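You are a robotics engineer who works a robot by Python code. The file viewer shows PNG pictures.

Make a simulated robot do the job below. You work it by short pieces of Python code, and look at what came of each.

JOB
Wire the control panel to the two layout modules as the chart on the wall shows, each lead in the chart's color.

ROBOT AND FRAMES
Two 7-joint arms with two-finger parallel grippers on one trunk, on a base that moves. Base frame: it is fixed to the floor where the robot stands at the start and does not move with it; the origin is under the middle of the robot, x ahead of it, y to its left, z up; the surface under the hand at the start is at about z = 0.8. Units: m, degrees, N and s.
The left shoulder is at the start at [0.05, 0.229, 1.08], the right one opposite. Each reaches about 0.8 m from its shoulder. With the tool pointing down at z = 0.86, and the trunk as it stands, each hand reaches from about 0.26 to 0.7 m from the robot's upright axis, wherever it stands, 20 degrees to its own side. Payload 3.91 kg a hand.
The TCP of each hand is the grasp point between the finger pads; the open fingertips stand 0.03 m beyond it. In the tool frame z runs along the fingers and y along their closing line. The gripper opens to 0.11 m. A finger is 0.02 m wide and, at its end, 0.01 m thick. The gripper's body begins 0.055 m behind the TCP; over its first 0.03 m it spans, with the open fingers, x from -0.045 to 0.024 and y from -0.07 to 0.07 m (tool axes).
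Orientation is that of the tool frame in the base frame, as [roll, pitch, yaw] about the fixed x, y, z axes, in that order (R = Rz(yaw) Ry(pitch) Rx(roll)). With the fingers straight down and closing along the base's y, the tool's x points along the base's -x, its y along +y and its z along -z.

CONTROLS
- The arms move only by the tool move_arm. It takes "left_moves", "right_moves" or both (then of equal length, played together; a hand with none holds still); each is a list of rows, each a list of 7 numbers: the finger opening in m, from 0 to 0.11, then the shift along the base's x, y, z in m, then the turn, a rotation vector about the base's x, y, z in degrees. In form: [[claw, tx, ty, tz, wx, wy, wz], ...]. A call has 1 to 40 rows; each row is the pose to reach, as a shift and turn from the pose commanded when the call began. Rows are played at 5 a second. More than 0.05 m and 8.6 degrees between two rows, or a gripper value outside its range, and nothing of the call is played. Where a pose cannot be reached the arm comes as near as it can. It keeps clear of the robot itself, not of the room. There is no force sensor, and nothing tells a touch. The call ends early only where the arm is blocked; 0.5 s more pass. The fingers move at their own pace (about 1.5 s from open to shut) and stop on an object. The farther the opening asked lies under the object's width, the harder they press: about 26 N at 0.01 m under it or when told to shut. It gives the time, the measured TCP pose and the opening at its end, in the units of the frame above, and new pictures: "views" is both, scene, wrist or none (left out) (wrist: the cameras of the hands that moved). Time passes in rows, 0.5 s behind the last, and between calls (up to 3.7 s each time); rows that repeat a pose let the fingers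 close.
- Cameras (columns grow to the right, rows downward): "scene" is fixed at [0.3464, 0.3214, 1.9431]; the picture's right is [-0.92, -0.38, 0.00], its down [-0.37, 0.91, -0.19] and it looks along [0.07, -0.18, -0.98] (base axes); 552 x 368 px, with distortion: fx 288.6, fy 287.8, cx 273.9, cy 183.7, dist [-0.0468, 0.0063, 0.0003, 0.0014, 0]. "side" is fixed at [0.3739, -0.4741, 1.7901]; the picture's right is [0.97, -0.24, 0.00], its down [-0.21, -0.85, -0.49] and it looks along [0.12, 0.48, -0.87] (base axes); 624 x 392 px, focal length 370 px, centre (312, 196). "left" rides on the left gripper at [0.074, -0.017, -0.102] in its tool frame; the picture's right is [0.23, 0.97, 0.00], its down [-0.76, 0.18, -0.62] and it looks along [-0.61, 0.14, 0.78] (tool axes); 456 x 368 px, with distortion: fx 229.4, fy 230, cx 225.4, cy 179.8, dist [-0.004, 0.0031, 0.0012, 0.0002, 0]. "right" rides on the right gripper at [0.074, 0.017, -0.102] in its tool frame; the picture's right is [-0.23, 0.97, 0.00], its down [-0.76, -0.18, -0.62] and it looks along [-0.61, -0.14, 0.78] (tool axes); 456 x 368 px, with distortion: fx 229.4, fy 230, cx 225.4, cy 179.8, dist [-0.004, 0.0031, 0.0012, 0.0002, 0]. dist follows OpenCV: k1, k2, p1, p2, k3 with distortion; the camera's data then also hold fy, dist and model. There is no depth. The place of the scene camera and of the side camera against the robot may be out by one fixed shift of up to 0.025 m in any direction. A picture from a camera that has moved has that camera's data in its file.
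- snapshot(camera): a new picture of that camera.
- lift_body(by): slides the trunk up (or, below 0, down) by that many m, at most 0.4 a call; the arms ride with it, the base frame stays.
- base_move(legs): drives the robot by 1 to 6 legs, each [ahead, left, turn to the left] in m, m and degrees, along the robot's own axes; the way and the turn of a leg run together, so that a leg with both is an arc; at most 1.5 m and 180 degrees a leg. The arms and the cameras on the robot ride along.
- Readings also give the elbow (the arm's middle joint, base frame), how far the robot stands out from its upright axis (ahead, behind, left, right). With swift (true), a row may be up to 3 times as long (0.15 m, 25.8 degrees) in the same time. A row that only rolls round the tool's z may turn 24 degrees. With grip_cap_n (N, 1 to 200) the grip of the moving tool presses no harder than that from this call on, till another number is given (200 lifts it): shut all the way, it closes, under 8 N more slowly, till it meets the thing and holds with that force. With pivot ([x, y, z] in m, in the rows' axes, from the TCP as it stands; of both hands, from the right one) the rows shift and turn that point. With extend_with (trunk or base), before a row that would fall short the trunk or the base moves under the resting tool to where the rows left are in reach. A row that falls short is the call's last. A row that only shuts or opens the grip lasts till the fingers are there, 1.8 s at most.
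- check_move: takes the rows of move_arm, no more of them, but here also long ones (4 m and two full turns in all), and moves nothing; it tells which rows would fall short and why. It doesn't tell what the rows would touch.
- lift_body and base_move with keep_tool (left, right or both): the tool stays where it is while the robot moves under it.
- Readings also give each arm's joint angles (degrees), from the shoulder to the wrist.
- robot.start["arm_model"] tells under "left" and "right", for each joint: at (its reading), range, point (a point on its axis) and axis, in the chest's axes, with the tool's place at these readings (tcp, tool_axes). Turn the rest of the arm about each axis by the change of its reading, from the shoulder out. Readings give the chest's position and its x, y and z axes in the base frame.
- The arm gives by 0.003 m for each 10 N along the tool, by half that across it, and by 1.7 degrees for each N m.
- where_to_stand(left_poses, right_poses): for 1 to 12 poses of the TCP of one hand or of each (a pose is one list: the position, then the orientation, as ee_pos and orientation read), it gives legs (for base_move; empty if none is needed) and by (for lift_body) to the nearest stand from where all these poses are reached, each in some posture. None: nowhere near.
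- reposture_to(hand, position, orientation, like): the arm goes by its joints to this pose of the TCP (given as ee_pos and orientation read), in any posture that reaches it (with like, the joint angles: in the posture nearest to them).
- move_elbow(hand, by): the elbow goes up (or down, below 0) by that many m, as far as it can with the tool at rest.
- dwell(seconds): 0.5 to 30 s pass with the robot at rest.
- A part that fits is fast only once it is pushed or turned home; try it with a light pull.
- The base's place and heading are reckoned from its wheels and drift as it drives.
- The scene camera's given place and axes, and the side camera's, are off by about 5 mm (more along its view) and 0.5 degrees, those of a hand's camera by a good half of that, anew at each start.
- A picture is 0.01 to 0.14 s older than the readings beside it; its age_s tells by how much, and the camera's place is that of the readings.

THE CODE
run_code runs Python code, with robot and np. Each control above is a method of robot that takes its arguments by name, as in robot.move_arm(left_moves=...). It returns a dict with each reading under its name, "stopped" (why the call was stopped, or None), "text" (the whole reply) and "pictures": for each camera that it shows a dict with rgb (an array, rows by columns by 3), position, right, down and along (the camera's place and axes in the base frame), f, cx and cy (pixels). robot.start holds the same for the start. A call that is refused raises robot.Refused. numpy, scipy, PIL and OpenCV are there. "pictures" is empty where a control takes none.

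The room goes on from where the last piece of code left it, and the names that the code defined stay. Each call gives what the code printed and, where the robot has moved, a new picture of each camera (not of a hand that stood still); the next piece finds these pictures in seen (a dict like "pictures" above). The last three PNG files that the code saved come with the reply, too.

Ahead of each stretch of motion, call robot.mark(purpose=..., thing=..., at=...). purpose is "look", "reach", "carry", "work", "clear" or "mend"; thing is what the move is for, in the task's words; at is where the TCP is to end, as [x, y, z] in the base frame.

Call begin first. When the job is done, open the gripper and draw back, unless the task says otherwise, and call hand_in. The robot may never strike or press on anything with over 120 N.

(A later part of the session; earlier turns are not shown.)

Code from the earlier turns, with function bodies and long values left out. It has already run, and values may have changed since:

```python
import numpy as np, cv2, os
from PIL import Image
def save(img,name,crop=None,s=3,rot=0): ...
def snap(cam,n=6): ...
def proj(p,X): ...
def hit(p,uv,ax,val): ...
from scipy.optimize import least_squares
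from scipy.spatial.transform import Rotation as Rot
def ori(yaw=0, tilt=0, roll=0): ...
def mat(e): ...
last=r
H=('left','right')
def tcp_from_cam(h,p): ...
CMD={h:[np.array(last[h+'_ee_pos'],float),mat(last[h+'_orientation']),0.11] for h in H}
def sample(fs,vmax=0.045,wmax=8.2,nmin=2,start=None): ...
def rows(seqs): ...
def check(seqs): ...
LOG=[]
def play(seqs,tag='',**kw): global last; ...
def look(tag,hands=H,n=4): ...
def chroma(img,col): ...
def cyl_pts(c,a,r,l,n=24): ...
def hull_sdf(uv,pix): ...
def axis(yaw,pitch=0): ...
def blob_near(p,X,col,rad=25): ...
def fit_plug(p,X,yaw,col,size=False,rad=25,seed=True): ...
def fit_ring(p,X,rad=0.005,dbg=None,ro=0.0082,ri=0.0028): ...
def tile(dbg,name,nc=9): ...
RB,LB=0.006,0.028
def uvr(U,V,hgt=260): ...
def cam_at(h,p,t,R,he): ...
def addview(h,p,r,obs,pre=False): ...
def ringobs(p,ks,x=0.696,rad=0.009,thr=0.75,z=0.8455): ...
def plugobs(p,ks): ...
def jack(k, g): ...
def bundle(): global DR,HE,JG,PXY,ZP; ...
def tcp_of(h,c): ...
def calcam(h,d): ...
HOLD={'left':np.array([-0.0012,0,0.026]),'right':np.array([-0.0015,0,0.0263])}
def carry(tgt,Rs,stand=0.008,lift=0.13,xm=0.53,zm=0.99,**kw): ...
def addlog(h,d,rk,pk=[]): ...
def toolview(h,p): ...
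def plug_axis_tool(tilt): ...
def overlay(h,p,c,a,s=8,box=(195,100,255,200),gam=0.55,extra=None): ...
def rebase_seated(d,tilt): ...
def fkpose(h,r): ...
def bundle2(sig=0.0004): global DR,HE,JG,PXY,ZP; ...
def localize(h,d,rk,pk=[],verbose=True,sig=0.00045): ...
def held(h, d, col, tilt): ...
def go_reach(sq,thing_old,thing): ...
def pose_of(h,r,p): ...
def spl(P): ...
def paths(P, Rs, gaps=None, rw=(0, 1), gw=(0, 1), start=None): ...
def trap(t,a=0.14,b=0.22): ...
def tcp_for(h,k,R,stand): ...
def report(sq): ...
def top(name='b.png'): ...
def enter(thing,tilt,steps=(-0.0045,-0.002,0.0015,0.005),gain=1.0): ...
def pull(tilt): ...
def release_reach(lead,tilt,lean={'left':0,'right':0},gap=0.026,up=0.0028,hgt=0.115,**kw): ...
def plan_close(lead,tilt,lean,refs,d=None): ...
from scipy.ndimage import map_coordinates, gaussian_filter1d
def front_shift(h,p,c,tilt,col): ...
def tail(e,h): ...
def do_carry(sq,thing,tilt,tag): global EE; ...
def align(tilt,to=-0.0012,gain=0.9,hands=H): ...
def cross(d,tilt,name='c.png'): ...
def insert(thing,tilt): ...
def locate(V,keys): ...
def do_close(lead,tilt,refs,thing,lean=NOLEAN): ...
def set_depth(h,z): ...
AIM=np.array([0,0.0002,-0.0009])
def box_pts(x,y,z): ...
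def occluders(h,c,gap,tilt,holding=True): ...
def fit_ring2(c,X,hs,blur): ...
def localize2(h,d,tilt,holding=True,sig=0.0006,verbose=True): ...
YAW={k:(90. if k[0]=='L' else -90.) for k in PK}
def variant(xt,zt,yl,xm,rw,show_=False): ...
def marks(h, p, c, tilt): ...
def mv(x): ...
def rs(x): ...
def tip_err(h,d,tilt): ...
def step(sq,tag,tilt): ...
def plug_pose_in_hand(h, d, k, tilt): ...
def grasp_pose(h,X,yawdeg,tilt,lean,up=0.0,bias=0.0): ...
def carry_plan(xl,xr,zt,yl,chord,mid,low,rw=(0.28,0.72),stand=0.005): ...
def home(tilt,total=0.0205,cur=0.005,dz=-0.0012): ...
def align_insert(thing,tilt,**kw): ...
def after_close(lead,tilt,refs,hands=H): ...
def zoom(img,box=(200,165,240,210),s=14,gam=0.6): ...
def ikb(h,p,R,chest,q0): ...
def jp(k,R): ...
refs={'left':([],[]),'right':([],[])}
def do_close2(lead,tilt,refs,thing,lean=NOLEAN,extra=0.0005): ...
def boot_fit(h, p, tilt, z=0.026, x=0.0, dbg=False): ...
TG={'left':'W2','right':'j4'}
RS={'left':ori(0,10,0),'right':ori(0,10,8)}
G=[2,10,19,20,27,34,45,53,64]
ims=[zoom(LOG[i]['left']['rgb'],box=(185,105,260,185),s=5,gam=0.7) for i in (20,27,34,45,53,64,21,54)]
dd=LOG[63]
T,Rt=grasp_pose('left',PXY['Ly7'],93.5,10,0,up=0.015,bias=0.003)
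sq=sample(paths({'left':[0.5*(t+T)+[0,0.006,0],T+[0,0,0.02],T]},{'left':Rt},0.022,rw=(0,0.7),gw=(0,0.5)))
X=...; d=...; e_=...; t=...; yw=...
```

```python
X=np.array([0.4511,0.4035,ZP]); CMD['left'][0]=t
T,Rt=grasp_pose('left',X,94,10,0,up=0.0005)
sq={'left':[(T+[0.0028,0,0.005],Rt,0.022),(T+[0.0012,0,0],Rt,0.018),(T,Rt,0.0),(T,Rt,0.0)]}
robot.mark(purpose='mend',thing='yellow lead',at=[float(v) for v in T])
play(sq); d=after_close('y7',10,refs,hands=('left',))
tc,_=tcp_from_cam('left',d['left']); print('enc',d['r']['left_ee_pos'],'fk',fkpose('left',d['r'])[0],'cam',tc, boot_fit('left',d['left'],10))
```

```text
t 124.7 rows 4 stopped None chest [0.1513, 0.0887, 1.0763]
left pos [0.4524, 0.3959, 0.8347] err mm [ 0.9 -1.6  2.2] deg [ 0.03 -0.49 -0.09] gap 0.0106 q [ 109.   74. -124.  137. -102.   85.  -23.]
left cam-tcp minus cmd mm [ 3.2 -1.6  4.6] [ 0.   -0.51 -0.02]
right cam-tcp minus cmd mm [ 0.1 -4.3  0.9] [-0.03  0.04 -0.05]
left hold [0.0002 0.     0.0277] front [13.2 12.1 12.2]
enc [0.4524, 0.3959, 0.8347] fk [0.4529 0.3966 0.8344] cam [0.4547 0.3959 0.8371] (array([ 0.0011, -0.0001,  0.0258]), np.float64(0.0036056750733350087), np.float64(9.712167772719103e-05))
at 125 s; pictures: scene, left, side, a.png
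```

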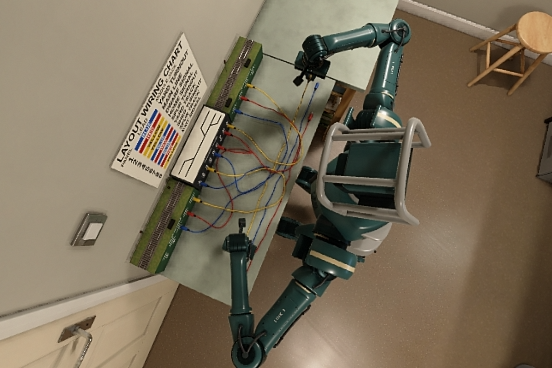

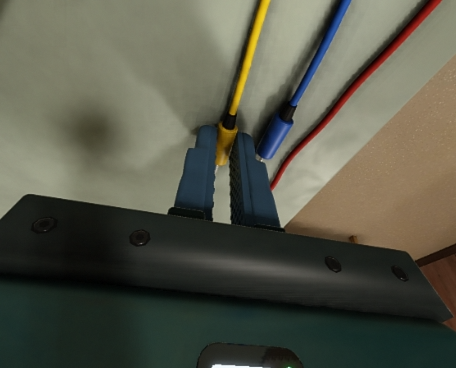

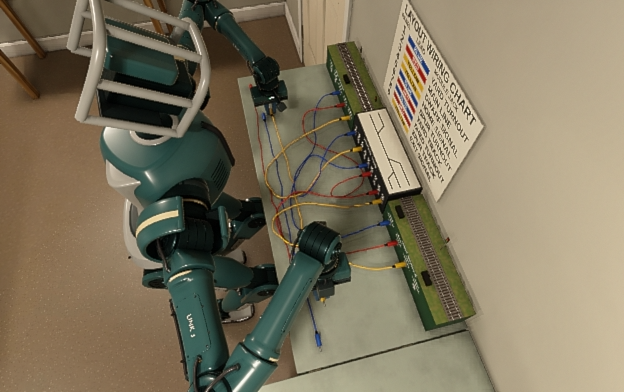

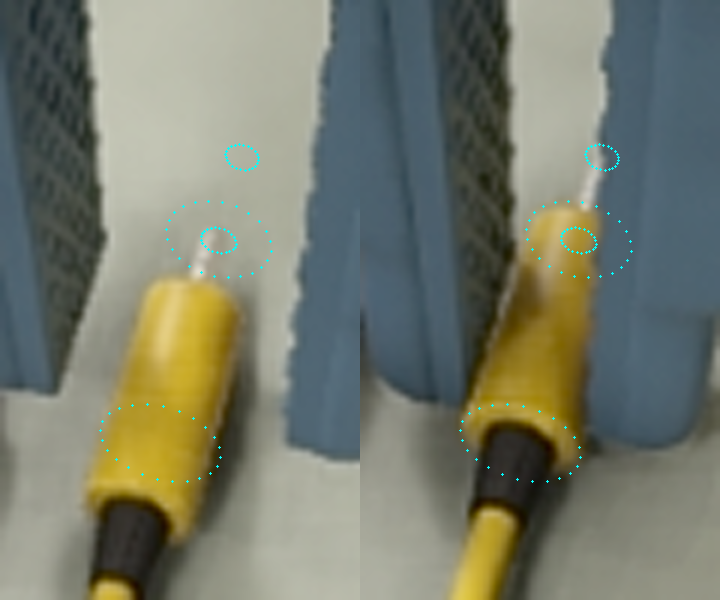

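```python
c=CMD['left']
play({'left':[(c[0],c[1],0.016),(c[0],c[1],0.016),(c[0],c[1],0.0)]}); d=after_close('y7',10,refs,hands=('left',))
tc,_=tcp_from_cam('left',d['left']); print('enc',d['r']['left_ee_pos'],'fk',fkpose('left',d['r'])[0],'cam',tc, boot_fit('left',d['left'],10))
```

```text
t 126.1 rows 3 stopped None chest [0.1513, 0.0887, 1.0762]
left pos [0.4523, 0.3964, 0.8335] err mm [-0.9  0.2 -1.7] deg [-0.17 -0.41 -0.17] gap 0.0105 q [ 109.   75. -124.  137. -102.   85.  -23.]
left cam-tcp minus cmd mm [-0.3  1.  -0.6] [-0.07 -0.38 -0.06]
right cam-tcp minus cmd mm [ 0.  -4.3  1. ] [-0.03  0.04 -0.06]
left hold [0.0007 0.     0.0261] front [12.6 12.1 12.5]
enc [0.4523, 0.3964, 0.8335] fk [0.4519 0.397  0.8334] cam [0.4529 0.3972 0.8345] (array([ 0.0011, -0.0001,  0.0258]), np.float64(0.003521458432034529), np.float64(8.643967886283445e-05))
at 126 s; pictures: scene, side, a.png
```

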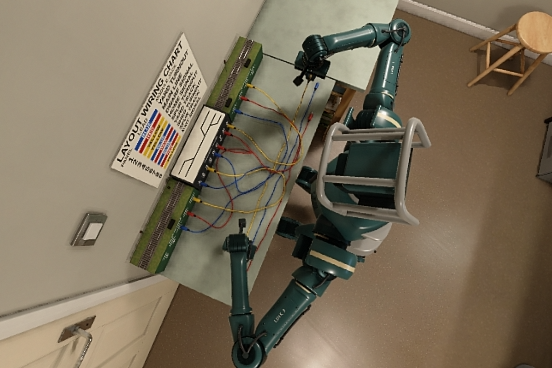

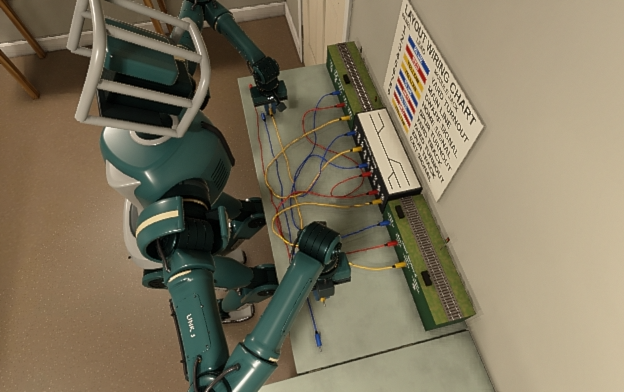

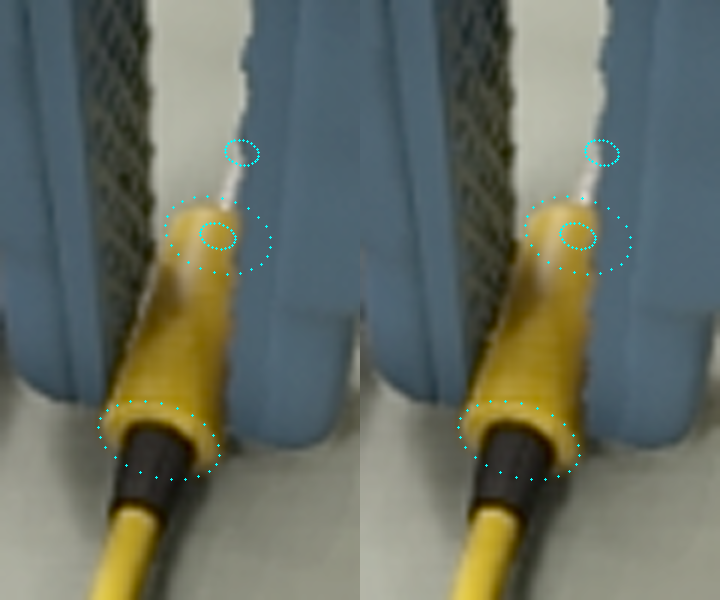

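```python
def vis_shift(h,dA,dB,boxes):
    # hand shift between two pictures from things lying on the table (plane z=ZP)
    cA=dA['c'+h]; A=cv2.GaussianBlur(dA[h]['rgb'].astype(np.float32),(0,0),0.9); B=cv2.GaussianBlur(dB[h]['rgb'].astype(np.float32),(0,0),0.9)
    fe=lambda I:np.stack([(I[...,0]-I[...,1])/(I.sum(2)+20),(I[...,2]-I[...,1])/(I.sum(2)+20)],-1)
    A,B=fe(A),fe(B)
    pix=np.array([(i,j) for b in boxes for i in range(b[0],b[2]) for j in range(b[1],b[3])],float)
    Xs=np.array([hit(cA,u,2,ZP-0.001)[0] for u in pix]); a=A[pix[:,1].astype(int),pix[:,0].astype(int)]
    tA,RA=tcp_of(h,cA); RB_=mat(dB['r'][h+'_orientation'])@mat(dA['r'][h+'_orientation']).T@RA
    def rs(x):
        c=cam_at(h,dB[h],tA+x[:3]/1000,Rot.from_rotvec(np.radians(x[3:])).as_matrix()@RB_,HE[h]); uv=proj(c,Xs)
        b=np.stack([map_coordinates(B[...,k],[uv[:,1],uv[:,0]],order=1,mode='nearest') for k in range(2)],1)
        return np.r_[((a-b)/0.02).ravel(),x[3:]/0.03]
    s=least_squares(rs,np.zeros(6),loss='soft_l1',diff_step=None,x_scale=1); return s.x
print(vis_shift('left',LOG[-2],LOG[-1],[(266,100,305,150),(285,10,345,100),(310,20,410,125)]))
Image.fromarray(np.hstack([zoom(LOG[i]['left']['rgb'],box=(170,80,320,200),s=5,gam=0.8) for i in (-2,-1)])).save('a.png')
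```

```text
[-0.3267 -0.1474  0.002   0.0472 -0.0143 -0.2436]
at 126 s; pictures: a.png
```

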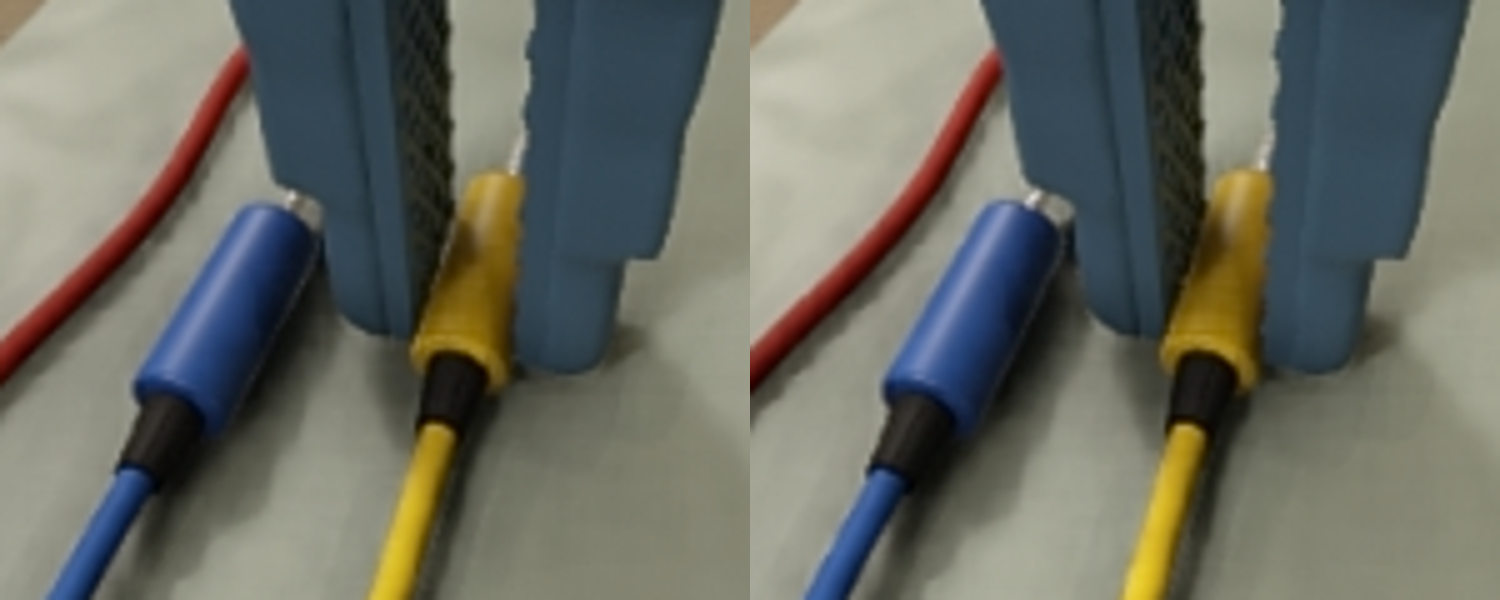

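```python
def feat(I):
    I=cv2.GaussianBlur(I.astype(np.float32),(0,0),0.9); return np.stack([(I[...,0]-I[...,1])/(I.sum(2)+20),(I[...,2]-I[...,1])/(I.sum(2)+20)],-1)
def vis_pose(h,dA,dB,boxes,zs,rs_=0.08):
    cA=dA['c'+h]; A,B=feat(dA[h]['rgb']),feat(dB[h]['rgb'])
    pix=[];Xs=[]
    for b,z in zip(boxes,zs):
        for i in range(b[0],b[2]):
            for j in range(b[1],b[3]): pix.append((i,j)); Xs.append(hit(cA,np.array([i,j],float),2,z)[0])
    pix=np.array(pix);Xs=np.array(Xs); a=A[pix[:,1],pix[:,0]]
    tA,RA=tcp_of(h,cA); tB,RB_=pose_of(h,dB['r'],dB[h])
    def rs(x):
        c=cam_at(h,dB[h],tB+x[:3]/1000,Rot.from_rotvec(np.radians(x[3:])).as_matrix()@RB_,HE[h]); uv=proj(c,Xs)
        b=np.stack([map_coordinates(B[...,k],[uv[:,1],uv[:,0]],order=1,mode='nearest') for k in range(2)],1)
        return np.r_[((a-b)/0.03).ravel(),x[3:]/rs_*8]
    s=least_squares(rs,np.zeros(6),loss='soft_l1',x_scale=1); return tB+s.x[:3]/1000,tB,s.x[3:]
print([(i,LOG[i]['tag']) for i in range(62,len(LOG))])
for i in (63,64,66,67,68):
    if 'cleft' not in LOG[i]: localize('left',LOG[i],[],[],sig=0.0004)
    tv,tr,dr=vis_pose('left',LOG[68],LOG[i],[(272,95,305,140),(285,10,345,100),(312,20,410,112)],[0.8075,0.8045,0.8045]); print(i,LOG[i]['tag'],'vis',np.round(tv,4),'read',np.round(tr,4),'diff',np.round((tr-tv)*1000,1),np.round(dr,2),'cmd',np.round(LOG[i]['cmd']['left'][0],4))
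```

```text
[(62, 'pull'), (63, 'at y7'), (64, 'grip y7'), (65, 'lift y7'), (66, 'over y7'), (67, 'grip y7'), (68, 'grip y7')]
63 at y7 vis [0.4596 0.4061 0.8367] read [0.4589 0.4102 0.8367] diff [-0.7  4.1 -0. ] [-0.74  0.    0.48] cmd [0.4593 0.4077 0.8365]
64 grip y7 vis [0.4594 0.4059 0.8319] read [0.4584 0.4089 0.8319] diff [-1.  3. -0.] [-1.37  0.01  0.74] cmd [0.4587 0.4082 0.8315]
66 over y7 vis [0.4529 0.3993 0.8451] read [0.4529 0.3995 0.8453] diff [0.  0.2 0.1] [ 0.01 -0.43  0.25] cmd [0.4542 0.3975 0.847 ]
67 grip y7 vis [0.4532 0.3962 0.8351] read [0.4532 0.3962 0.8352] diff [ 0. -0.  0.] [ 0.04 -0.09  0.25] cmd [0.4515 0.3975 0.8325]
68 grip y7 vis [0.4522 0.3969 0.8337] read [0.4522 0.3969 0.8337] diff [0. 0. 0.] [0. 0. 0.] cmd [0.4532 0.3962 0.8352]
at 126 s; pictures: none, as the robot has not moved
```

```python
def feat(I,s=0.9):
    I=cv2.GaussianBlur(I.astype(np.float64),(0,0),s); return np.stack([(I[...,0]-I[...,1])/(I.sum(2)+20),(I[...,2]-I[...,1])/(I.sum(2)+20)],-1)
def vis_pose(h,dA,dB,boxes,zs,rs_=0.05):
    cA=dA['c'+h]; A,B=feat(dA[h]['rgb']),feat(dB[h]['rgb'])
    pix=[];Xs=[]
    for b,z in zip(boxes,zs):
        for i in range(b[0],b[2]):
            for j in range(b[1],b[3]): pix.append((i,j)); Xs.append(hit(cA,np.array([i,j],float),2,z)[0])
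    pix=np.array(pix);Xs=np.array(Xs); a=A[pix[:,1],pix[:,0]]
    tB,RB_=pose_of(h,dB['r'],dB[h])
    def rs(x):
        c=cam_at(h,dB[h],tB+x[:3]/1000,Rot.from_rotvec(np.radians(x[3:])).as_matrix()@RB_,HE[h]); uv=proj(c,Xs)
        b=np.stack([map_coordinates(B[...,k],[uv[:,1],uv[:,0]],order=3,mode='nearest') for k in range(2)],1)
        return np.r_[((a-b)/0.03).ravel(),x[3:]/rs_*8]
    jac=lambda x:np.stack([(rs(x+0.02*np.eye(6)[k])-rs(x-0.02*np.eye(6)[k]))/0.04 for k in range(6)],1)
    s=least_squares(rs,np.zeros(6),jac=jac,loss='soft_l1',x_scale=1); return tB+s.x[:3]/1000,tB,s.x[3:]
for i in (63,64,66,67,68):
    tv,tr,dr=vis_pose('left',LOG[68],LOG[i],[(272,95,305,140),(285,10,345,100),(312,20,410,112)],[0.8075,0.8045,0.8045]); print(i,LOG[i]['tag'],'vis',np.round(tv,4),'read',np.round(tr,4),'diff',np.round((tr-tv)*1000,1),np.round(dr,2),'cmd',np.round(LOG[i]['cmd']['left'][0],4))
```

```text
63 at y7 vis [0.4585 0.4032 0.8564] read [0.4589 0.4102 0.8367] diff [  0.5   7.  -19.6] [-1.01 -9.23 -0.  ] cmd [0.4593 0.4077 0.8365]
64 grip y7 vis [0.4601 0.403  0.8473] read [0.4584 0.4089 0.8319] diff [ -1.8   5.8 -15.5] [-0.33 -6.59  0.  ] cmd [0.4587 0.4082 0.8315]
66 over y7 vis [0.4524 0.4    0.8434] read [0.4529 0.3995 0.8453] diff [ 0.5 -0.5  1.8] [-0.   -0.    0.35] cmd [0.4542 0.3975 0.847 ]
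67 grip y7 vis [0.4527 0.397  0.8341] read [0.4532 0.3962 0.8352] diff [ 0.5 -0.8  1.1] [-0.03  0.01  0.32] cmd [0.4515 0.3975 0.8325]
68 grip y7 vis [0.4522 0.3969 0.8337] read [0.4522 0.3969 0.8337] diff [0. 0. 0.] [0. 0. 0.] cmd [0.4532 0.3962 0.8352]
at 126 s; pictures: none, as the robot has not moved
```

```python
set_depth('left',0.0262); c=CMD['left']; dg=LOG[-1]
robot.mark(purpose='carry',thing='yellow lead',at=[0.45,0.385,1.16])
play({'left':[(c[0]+dv,c[1],0.0) for dv in ([0,-0.001,0.006],[0,-0.004,0.018],[0,-0.008,0.034])]}); d=look('lift y7b')
Image.fromarray(np.hstack([overlay(h,dd[h],HOLD[h],plug_axis_tool(10),gam=0.5,s=6) for h in H for dd in (dg,d)])).save('a.png')
for h in H: print(h,HOLD[h],boot_fit(h,d[h],10))
```

```text
t 127.3 rows 3 stopped None chest [0.1514, 0.0888, 1.0762]
left pos [0.4523, 0.3876, 0.8691] err mm [ 0.1 -1.3  1.4] deg [-0.07 -0.4  -0.17] gap 0.0105 q [ 113.   74. -120.  138.  -96.   89.  -23.]
left cam-tcp minus cmd mm [ 1.5 -1.7  2.6] [-0.18 -0.37 -0.07]
right cam-tcp minus cmd mm [ 0.1 -4.3  1. ] [-0.04  0.05 -0.06]
left [0.0006 0.     0.0262] (array([ 0.0011, -0.0001,  0.0258]), np.float64(0.0035442848692690578), np.float64(6.368983282987606e-05))
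right [ 0.0002 -0.      0.0255] (array([0.0047, 0.0003, 0.0252]), np.float64(0.003350247592816276), np.float64(0.0006758321356950532))
at 127 s; pictures: scene, left, side, a.png
```

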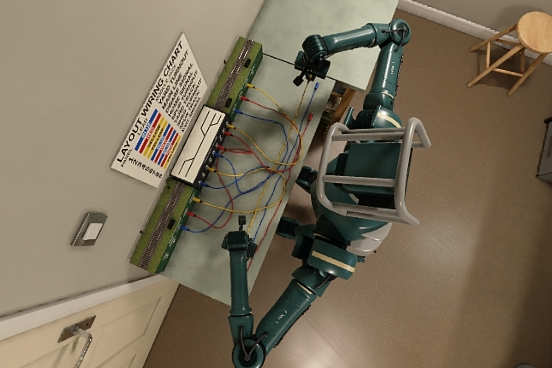

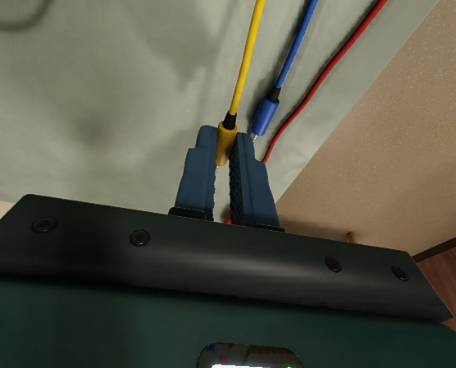

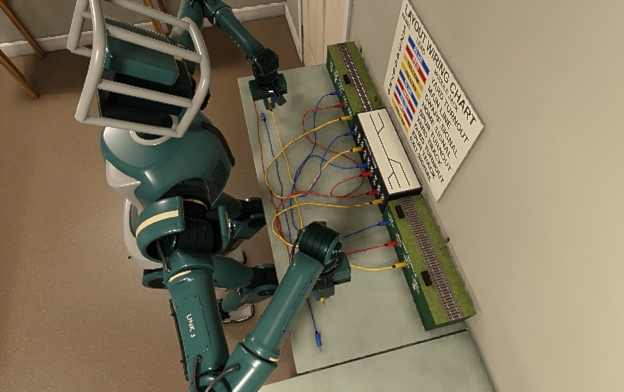

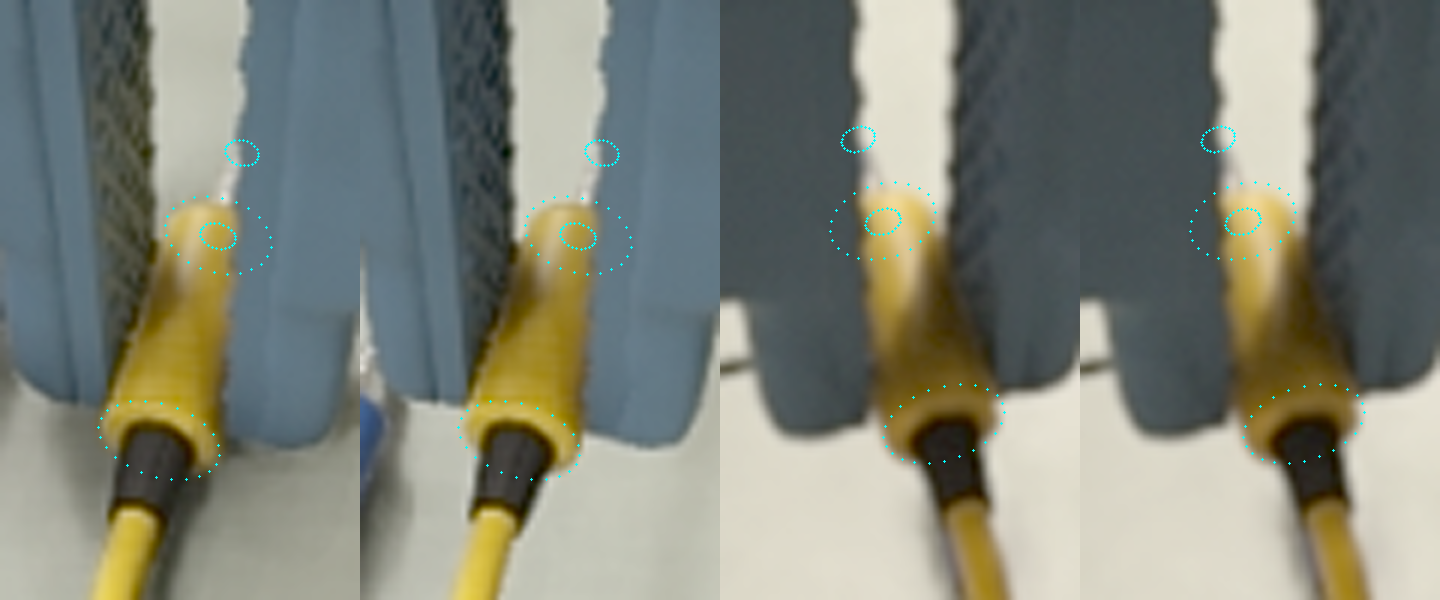

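```python
set_depth('left',0.0272)
c=CMD['left']; c[0]=pose_of('left',d['r'],d['left'])[0]
sq=sample(paths({'left':[[0.451,0.382,0.93],[0.45,0.375,0.99]]},{'left':ori(90,10)}),vmax=0.04)
if 'every row' in check(sq):
    play(sq)
    if last['left_finger_gap']>0.009 and last['right_finger_gap']>0.009:
        last=robot.lift_body(by=0.17); print(last['text'])
        d=look('trunk up')
        for h in H: CMD[h][0]=pose_of(h,d['r'],d[h])[0]; print(h,CMD[h][0])
        Image.fromarray(np.hstack([overlay(h,dd[h],HOLD[h],plug_axis_tool(10),gam=0.5,s=6) for h in H for dd in (LOG[-2],d)])).save('a.png')
        save(snap('side',3)['rgb'][40:360,160:480],'b.png',None,3,0)
```

```text
every row is in reach
t 128.5 rows 4 stopped None chest [0.1507, 0.0877, 1.0785]
left pos [0.4486, 0.3763, 0.9913] err mm [-1.4  1.3  1.3] deg [-0.   -0.2  -0.13] gap 0.0105 q [ 127.   71. -107.  136.  -73.  103.  -26.]
time_s: 131.3
left_ee_pos: [0.4492, 0.3747, 1.1604]
left_orientation: [-179.7, 10.0, -90.1]
left_finger_gap: 0.0105
left_joint angles: [128.6, 70.5, -108.0, 135.8, -72.7, 103.0, -26.5]
left_elbow: [0.3022, 0.5994, 1.3161]
right_ee_pos: [0.4533, -0.2822, 1.1582]
right_orientation: [179.9, 9.9, 90.0]
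right_finger_gap: 0.0108
right_joint angles: [132.1, 84.6, -111.7, 130.3, -81.1, 109.9, -45.5]
right_elbow: [0.242, -0.446, 1.2718]
trunk travel left (down, up): [-0.469, 0.034]
robot x, y, heading: [0.1486, 0.09, -0.5]
stands out: [0.36, 0.295, 0.578, 0.6]
chest position: [0.1521, 0.0887, 1.2481]
chest axes: [[1.0, -0.0054, -0.0001], [0.0054, 1.0, 0.0], [0.0001, 0.0, 1.0]]
left cam-tcp minus cmd mm [  0.1  -1.  171.8] [ 0.08 -0.29 -0.16]
right cam-tcp minus cmd mm [  0.2  -2.5 171.4] [ 0.06 -0.06 -0.07]
left [0.45   0.3743 1.1611]
right [ 0.4542 -0.2824  1.1598]
at 132 s; pictures: scene, right, left, side, a.png, b.png
```

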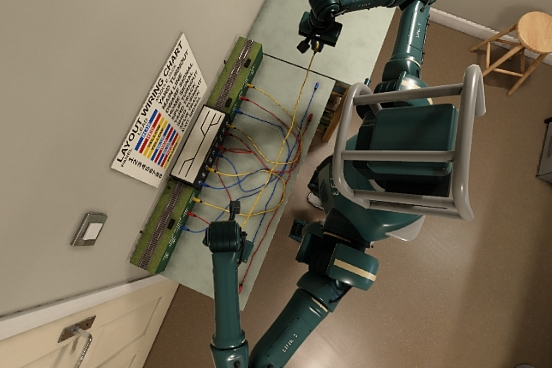

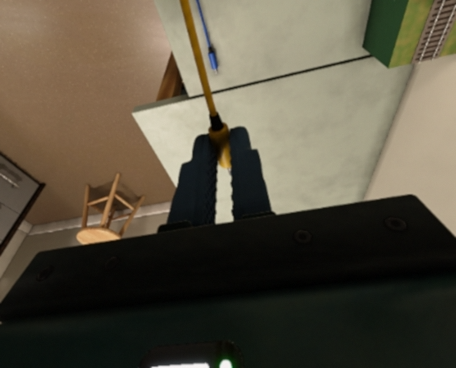

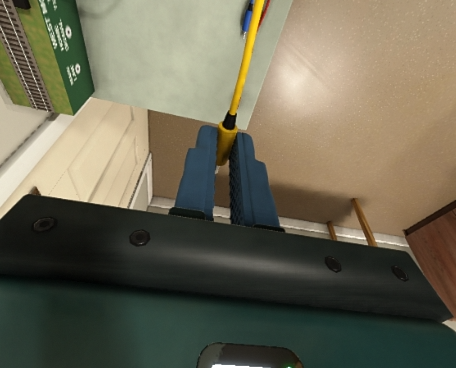

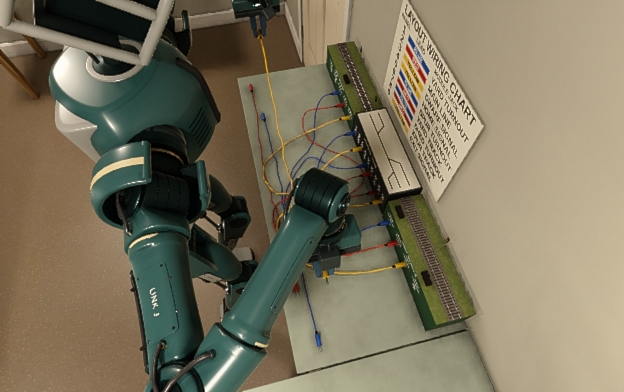

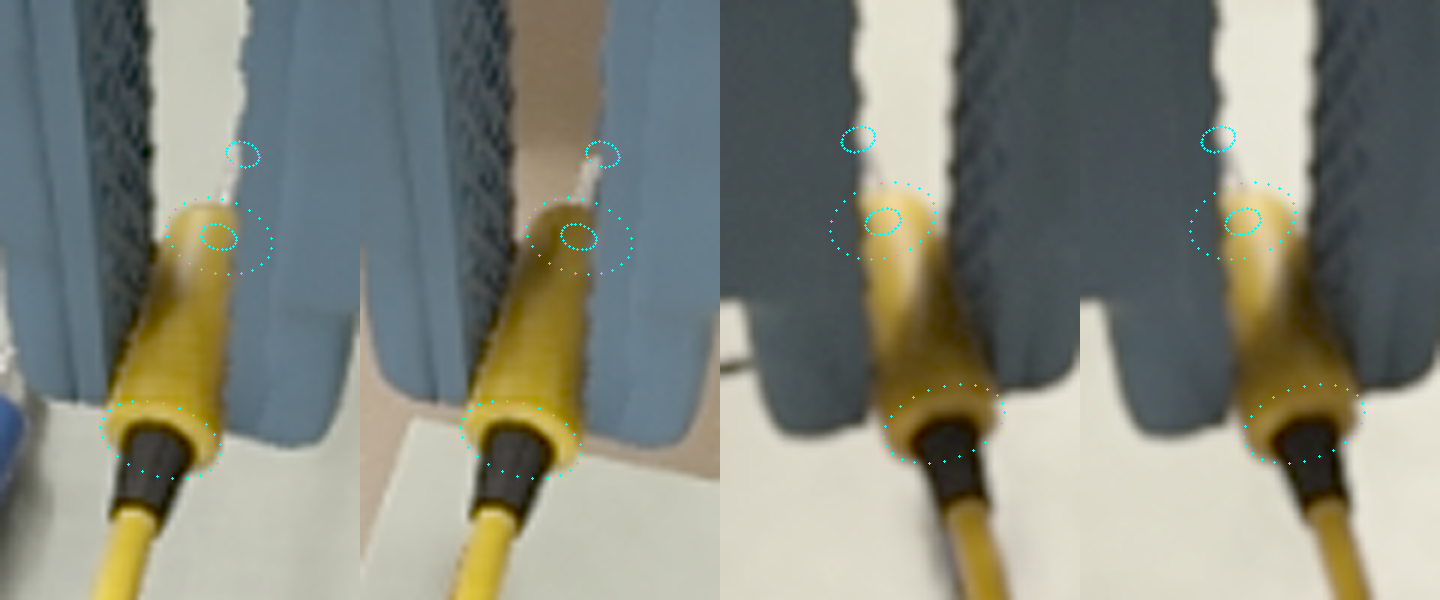

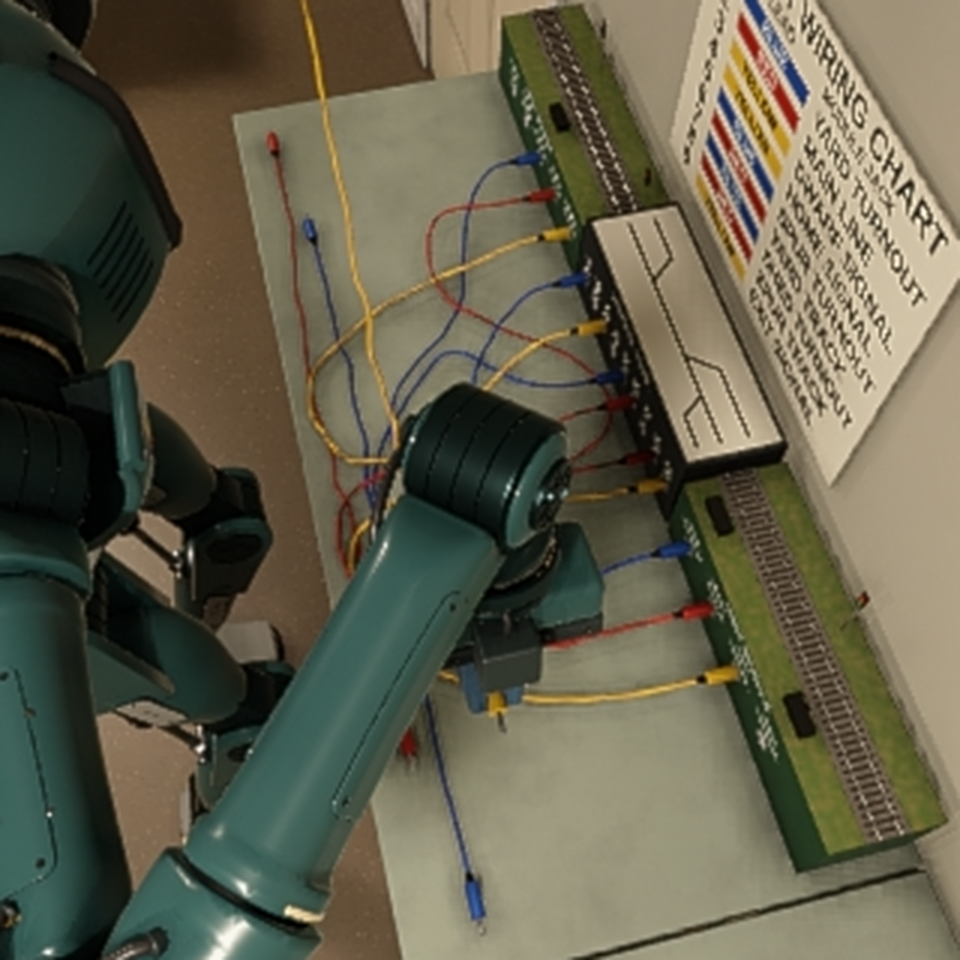

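```python
p=snap('scene',6); save(p['rgb'][40:300,180:340],'a.png',None,5,0); V=top('b.png')
```

```text
at 132 s; pictures: a.png, b.png
```

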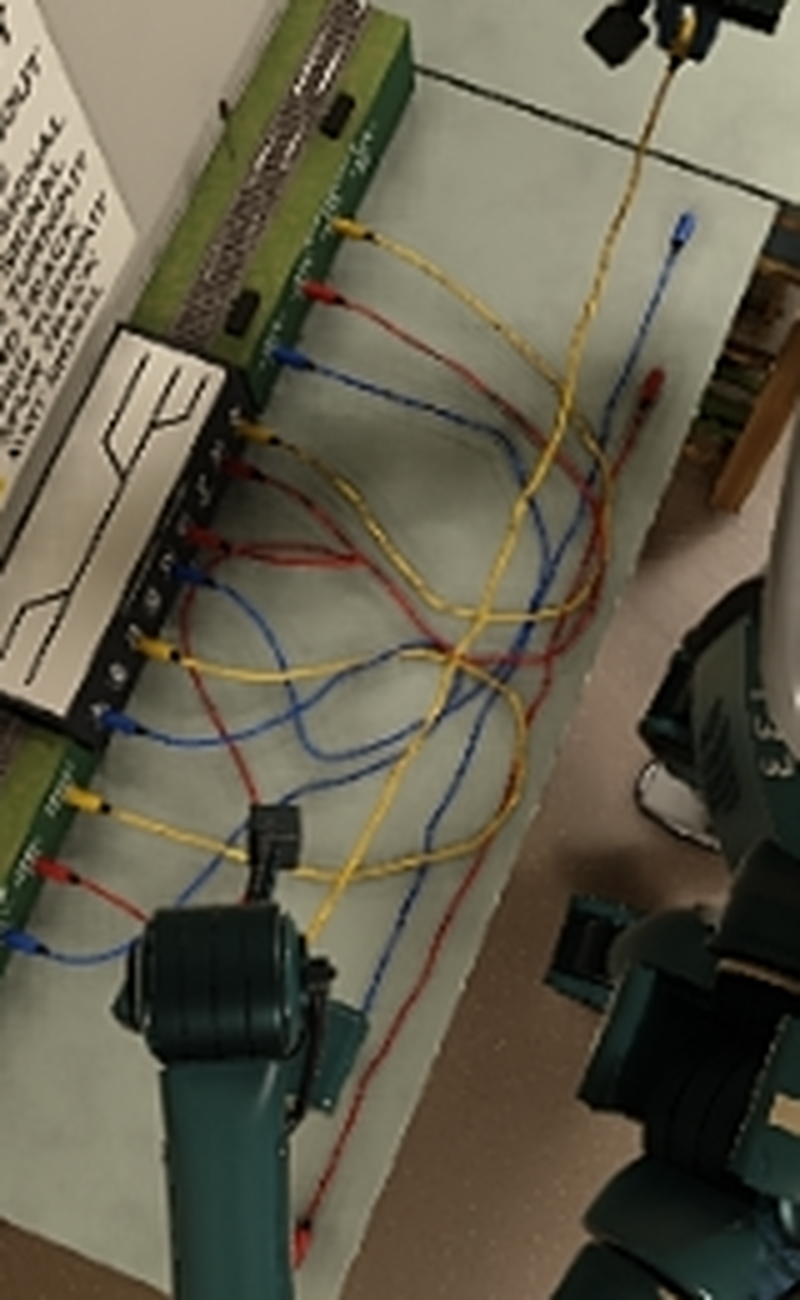

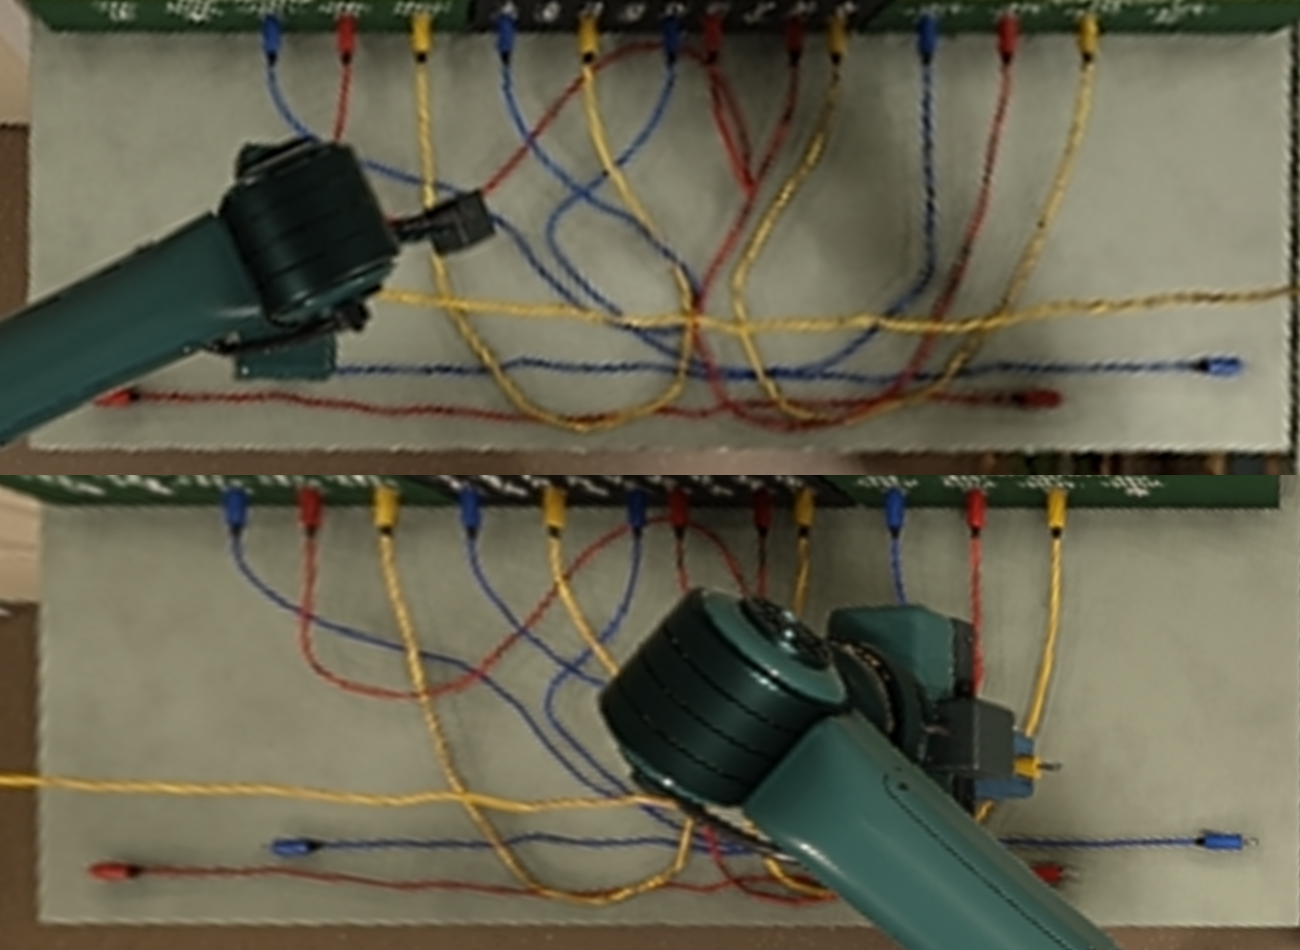

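```python
e={h:tcp_for(h,TG[h],RS[h],0.005) for h in H}; print(e)
P={'left':[[0.452,0.345,1.155],[0.458,0.32,1.105],[0.50,0.365,1.03],[0.585,0.44,0.96]]+tail(e['left'],'left'),
   'right':[[0.455,-0.17,1.155],[0.46,-0.05,1.105],[0.51,0.04,1.03],[0.585,0.10,0.96]]+tail(e['right'],'right')}
sq=sample(paths(P,RS,rw=(0.08,0.66))); report(sq); check(sq)
```

```text
{'left': array([0.6599, 0.459 , 0.8695]), 'right': array([0.6605, 0.12  , 0.8676])}
[0.45  0.372 1.161] [ 0.454 -0.274  1.159] sep 0.647 yaw 90.0
[0.451 0.366 1.159] [ 0.454 -0.251  1.158] sep 0.617 yaw 90.0
[0.452 0.357 1.154] [ 0.455 -0.212  1.153] sep 0.569 yaw 90.0
[0.453 0.347 1.146] [ 0.456 -0.169  1.145] sep 0.515 yaw 90.0
[0.456 0.339 1.133] [ 0.459 -0.126  1.133] sep 0.465 yaw 87.0
[0.46  0.334 1.116] [ 0.463 -0.086  1.116] sep 0.42 yaw 80.0
[0.467 0.335 1.095] [ 0.471 -0.048  1.095] sep 0.383 yaw 73.0
[0.478 0.343 1.072] [ 0.484 -0.013  1.072] sep 0.356 yaw 65.0
[0.493 0.356 1.049] [0.499 0.015 1.049] sep 0.341 yaw 57.0
[0.511 0.374 1.026] [0.518 0.04  1.026] sep 0.334 yaw 49.0
[0.533 0.394 1.004] [0.538 0.061 1.004] sep 0.333 yaw 41.0
[0.555 0.414 0.983] [0.558 0.078 0.983] sep 0.335 yaw 33.0
[0.574 0.431 0.963] [0.576 0.092 0.963] sep 0.339 yaw 25.0
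[0.587 0.444 0.944] [0.588 0.102 0.944] sep 0.342 yaw 17.0
[0.597 0.453 0.927] [0.597 0.109 0.926] sep 0.344 yaw 9.0
[0.604 0.458 0.912] [0.604 0.113 0.91 ] sep 0.344 yaw 1.0
[0.62  0.46  0.886] [0.621 0.118 0.884] sep 0.342 yaw -0.0
[0.64  0.459 0.871] [0.641 0.12  0.869] sep 0.339 yaw -0.0
[0.655 0.459 0.869] [0.655 0.12  0.868] sep 0.339 yaw -0.0
[0.66  0.459 0.869] [0.66  0.12  0.868] sep 0.339 yaw -0.0
every row is in reach
at 132 s; pictures: scene, side
```

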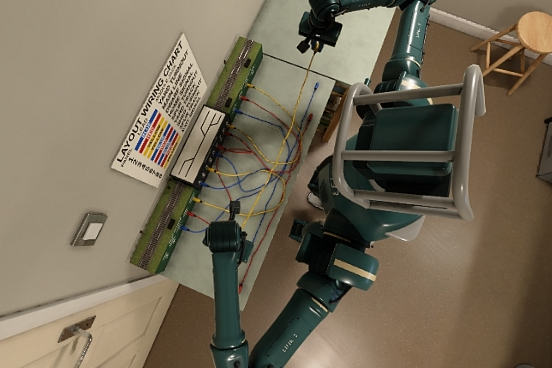

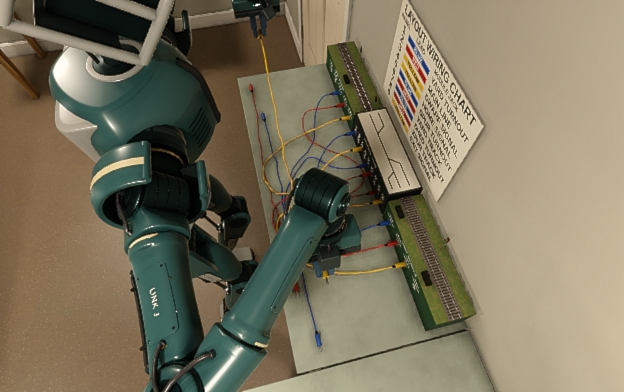

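```python
d=do_carry(sq,'yellow lead',10,'y7')
for h in H: localize2(h,d,10); print(h,HOLD[h],boot_fit(h,d[h],10))
```

```text
t 136.1 rows 20 stopped None chest [0.1523, 0.0878, 1.2498]
left pos [0.6586, 0.4586, 0.8684] err mm [-1.3 -0.4 -1.1] deg [-0.59 -0.1  -0.  ] gap 0.0105 q [  85.   55. -119.   82.  -94.   47. -149.]
right pos [0.6601, 0.1224, 0.8693] err mm [-0.4  2.4  1.7] deg [-0.22 -0.09 -0.03] gap 0.0108 q [  81.    3. -116.   69.  -97.   52. -107.]
left cam-tcp minus cmd mm [ 1.1 -1.4 -0.4] [-0.48 -0.22 -0.02]
right cam-tcp minus cmd mm [0.2 0.9 1.1] [-0.22 -0.2  -0.1 ]
left W2 aim - tip mm [ 4.91 -0.04  1.16] actual-cmd [ 0.02  0.32 -1.25] ori [-0.68 -0.15  0.06]
right j4 aim - tip mm [ 5.11 -1.38 -0.87] actual-cmd [-0.16  1.5   0.82] ori [-0.22 -0.12 -0.06]
left loc {'W1': (0.1, 0.0), 'W2': (-0.2, 0.1), 'W3': (-0.0, -0.1), 'W4': (0.1, -0.1)} d [-0.4  1.1 -0.5]
left [0.     0.     0.0272] (array([ 0.0013, -0.0001,  0.0258]), np.float64(0.0035910550936130064), np.float64(7.229415543668823e-05))
right loc {'j1': (-0.0, -0.1), 'j2': (0.0, 0.1), 'j3': (-0.1, -0.1), 'j4': (0.2, 0.1), 'j6': (-0.0, -0.1), 'j7': (-0.1, 0.0), 'j8': (-0.0, -0.0), 'j9': (0.2, 0.2)} d [ 0.   0.3 -0.5]
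right [ 0.0002 -0.      0.0255] (array([0.0014, 0.0004, 0.0257]), np.float64(0.0034999070936216105), np.float64(3.6186945159596844e-05))
at 136 s; pictures: scene, right, left, side, a.png, b.png
```

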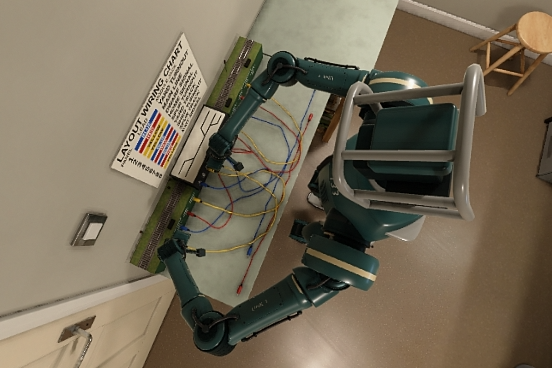

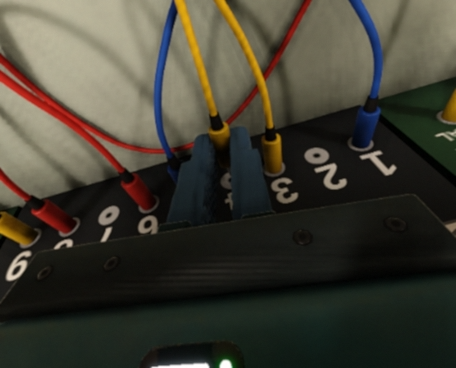

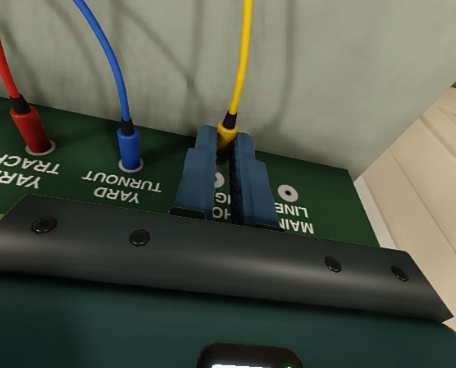

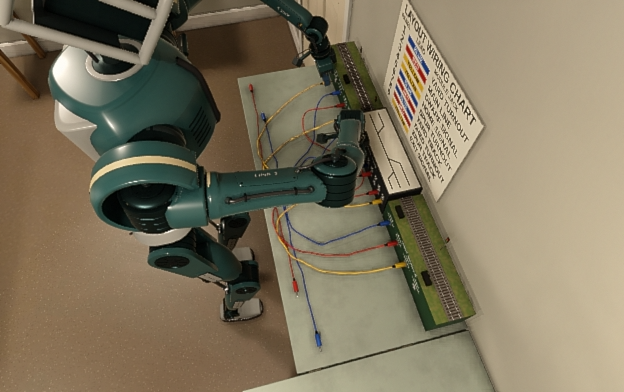

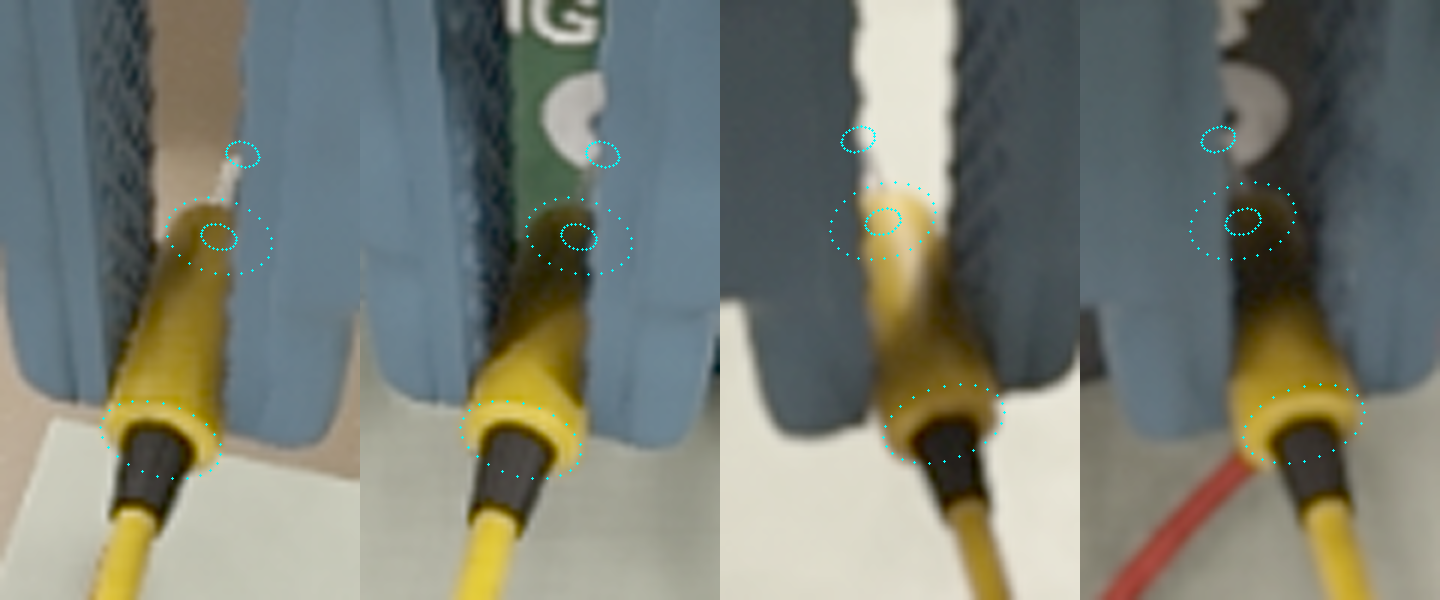

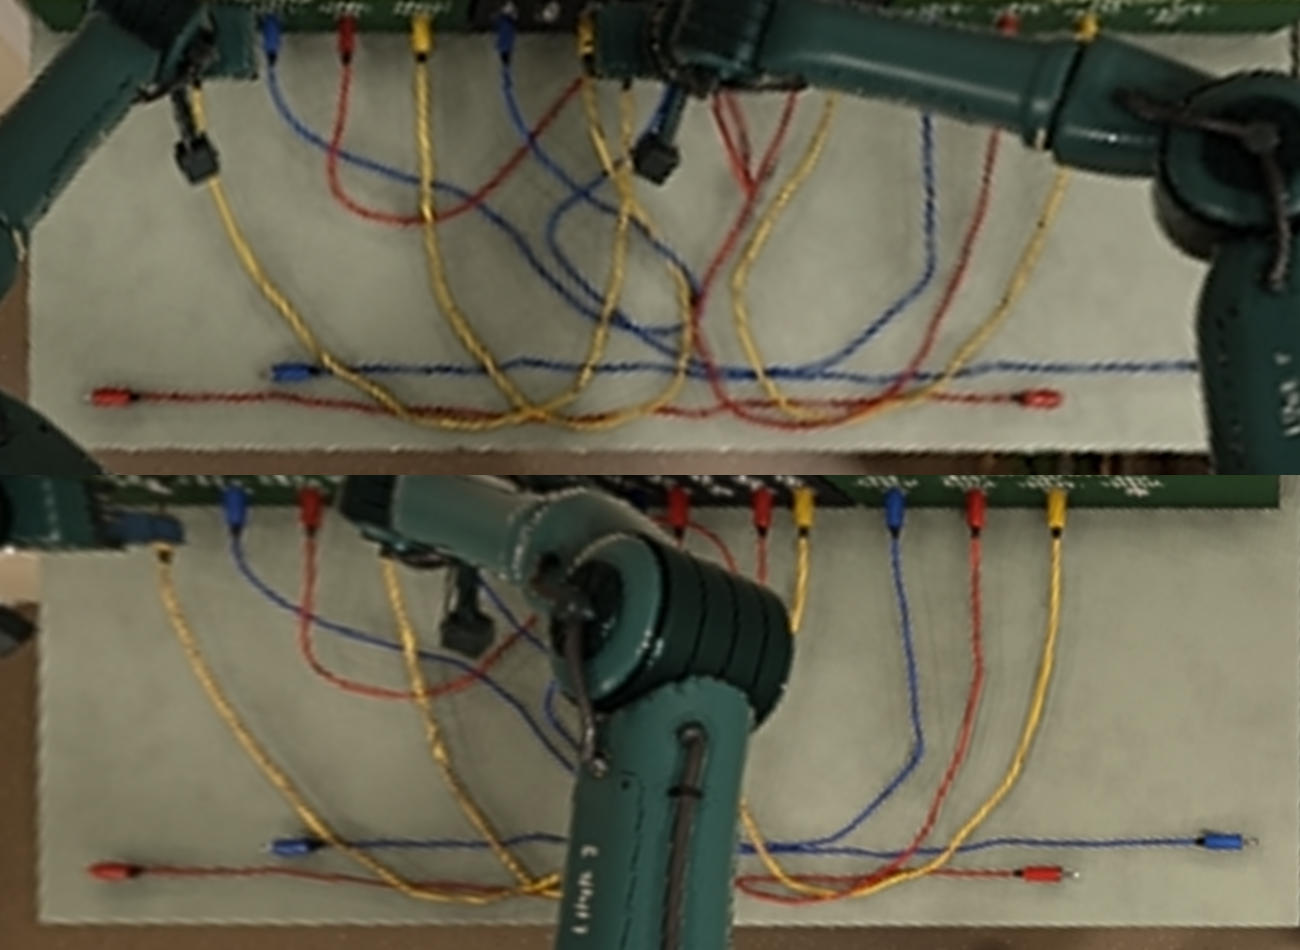

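```python
for h,lst in (('right',((23,22,'j3',12),(30,29,'j1',12),(38,37,'E3',12),(48,47,'E2',10))),('left',((23,22,'W5',12),(30,29,'W3',12),(38,37,'j9',12),(59,55,'j8',10)))):
    for i,j,k,tl in lst:
        dd=LOG[i]; t_,R_=tcp_of(h,dd['c'+h]); J=R_.T@(jack(k,JG)-AIM-t_); a=plug_axis_tool(tl); c,_,_=boot_fit(h,LOG[j][h],tl)
        z0=J[2]-(J[0]-0.0)*a[2]/a[0]
        print(h,dd['tag'],k,'aim in tool',np.round(J*1000,1),'line z at x=0',round(z0*1000,2),'boot y',round(c[1]*1000,2),'at z',round(c[2]*1000,2),'x',round(c[0]*1000,2))
```

```text
right enter j3 aim in tool [-23.3   0.1  30.8] line z at x=0 25.87 boot y 0.58 at z 25.82 x 0.86
right enter j1 aim in tool [-23.6   0.1  31.3] line z at x=0 26.26 boot y 0.49 at z 25.8 x 0.94
right enter E3 aim in tool [-21.5  -0.2  32.4] line z at x=0 27.82 boot y 0.75 at z 25.6 x 1.9
right enter E2 aim in tool [-24.2  -0.   29.8] line z at x=0 25.49 boot y 0.44 at z 26.08 x -0.47
left enter W5 aim in tool [-22.7  -0.2  31.5] line z at x=0 26.64 boot y -0.05 at z 25.84 x 0.73
left enter W3 aim in tool [-24.6  -0.1  31. ] line z at x=0 25.81 boot y 0.0 at z 26.23 x -1.08
left enter j9 aim in tool [-24.6  -0.2  33. ] line z at x=0 27.74 boot y -0.18 at z 25.87 x 0.63
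left enter j8 aim in tool [-24.6   0.1  31.8] line z at x=0 27.49 boot y -0.29 at z 25.93 x 0.38
at 136 s; pictures: none, as the robot has not moved
```

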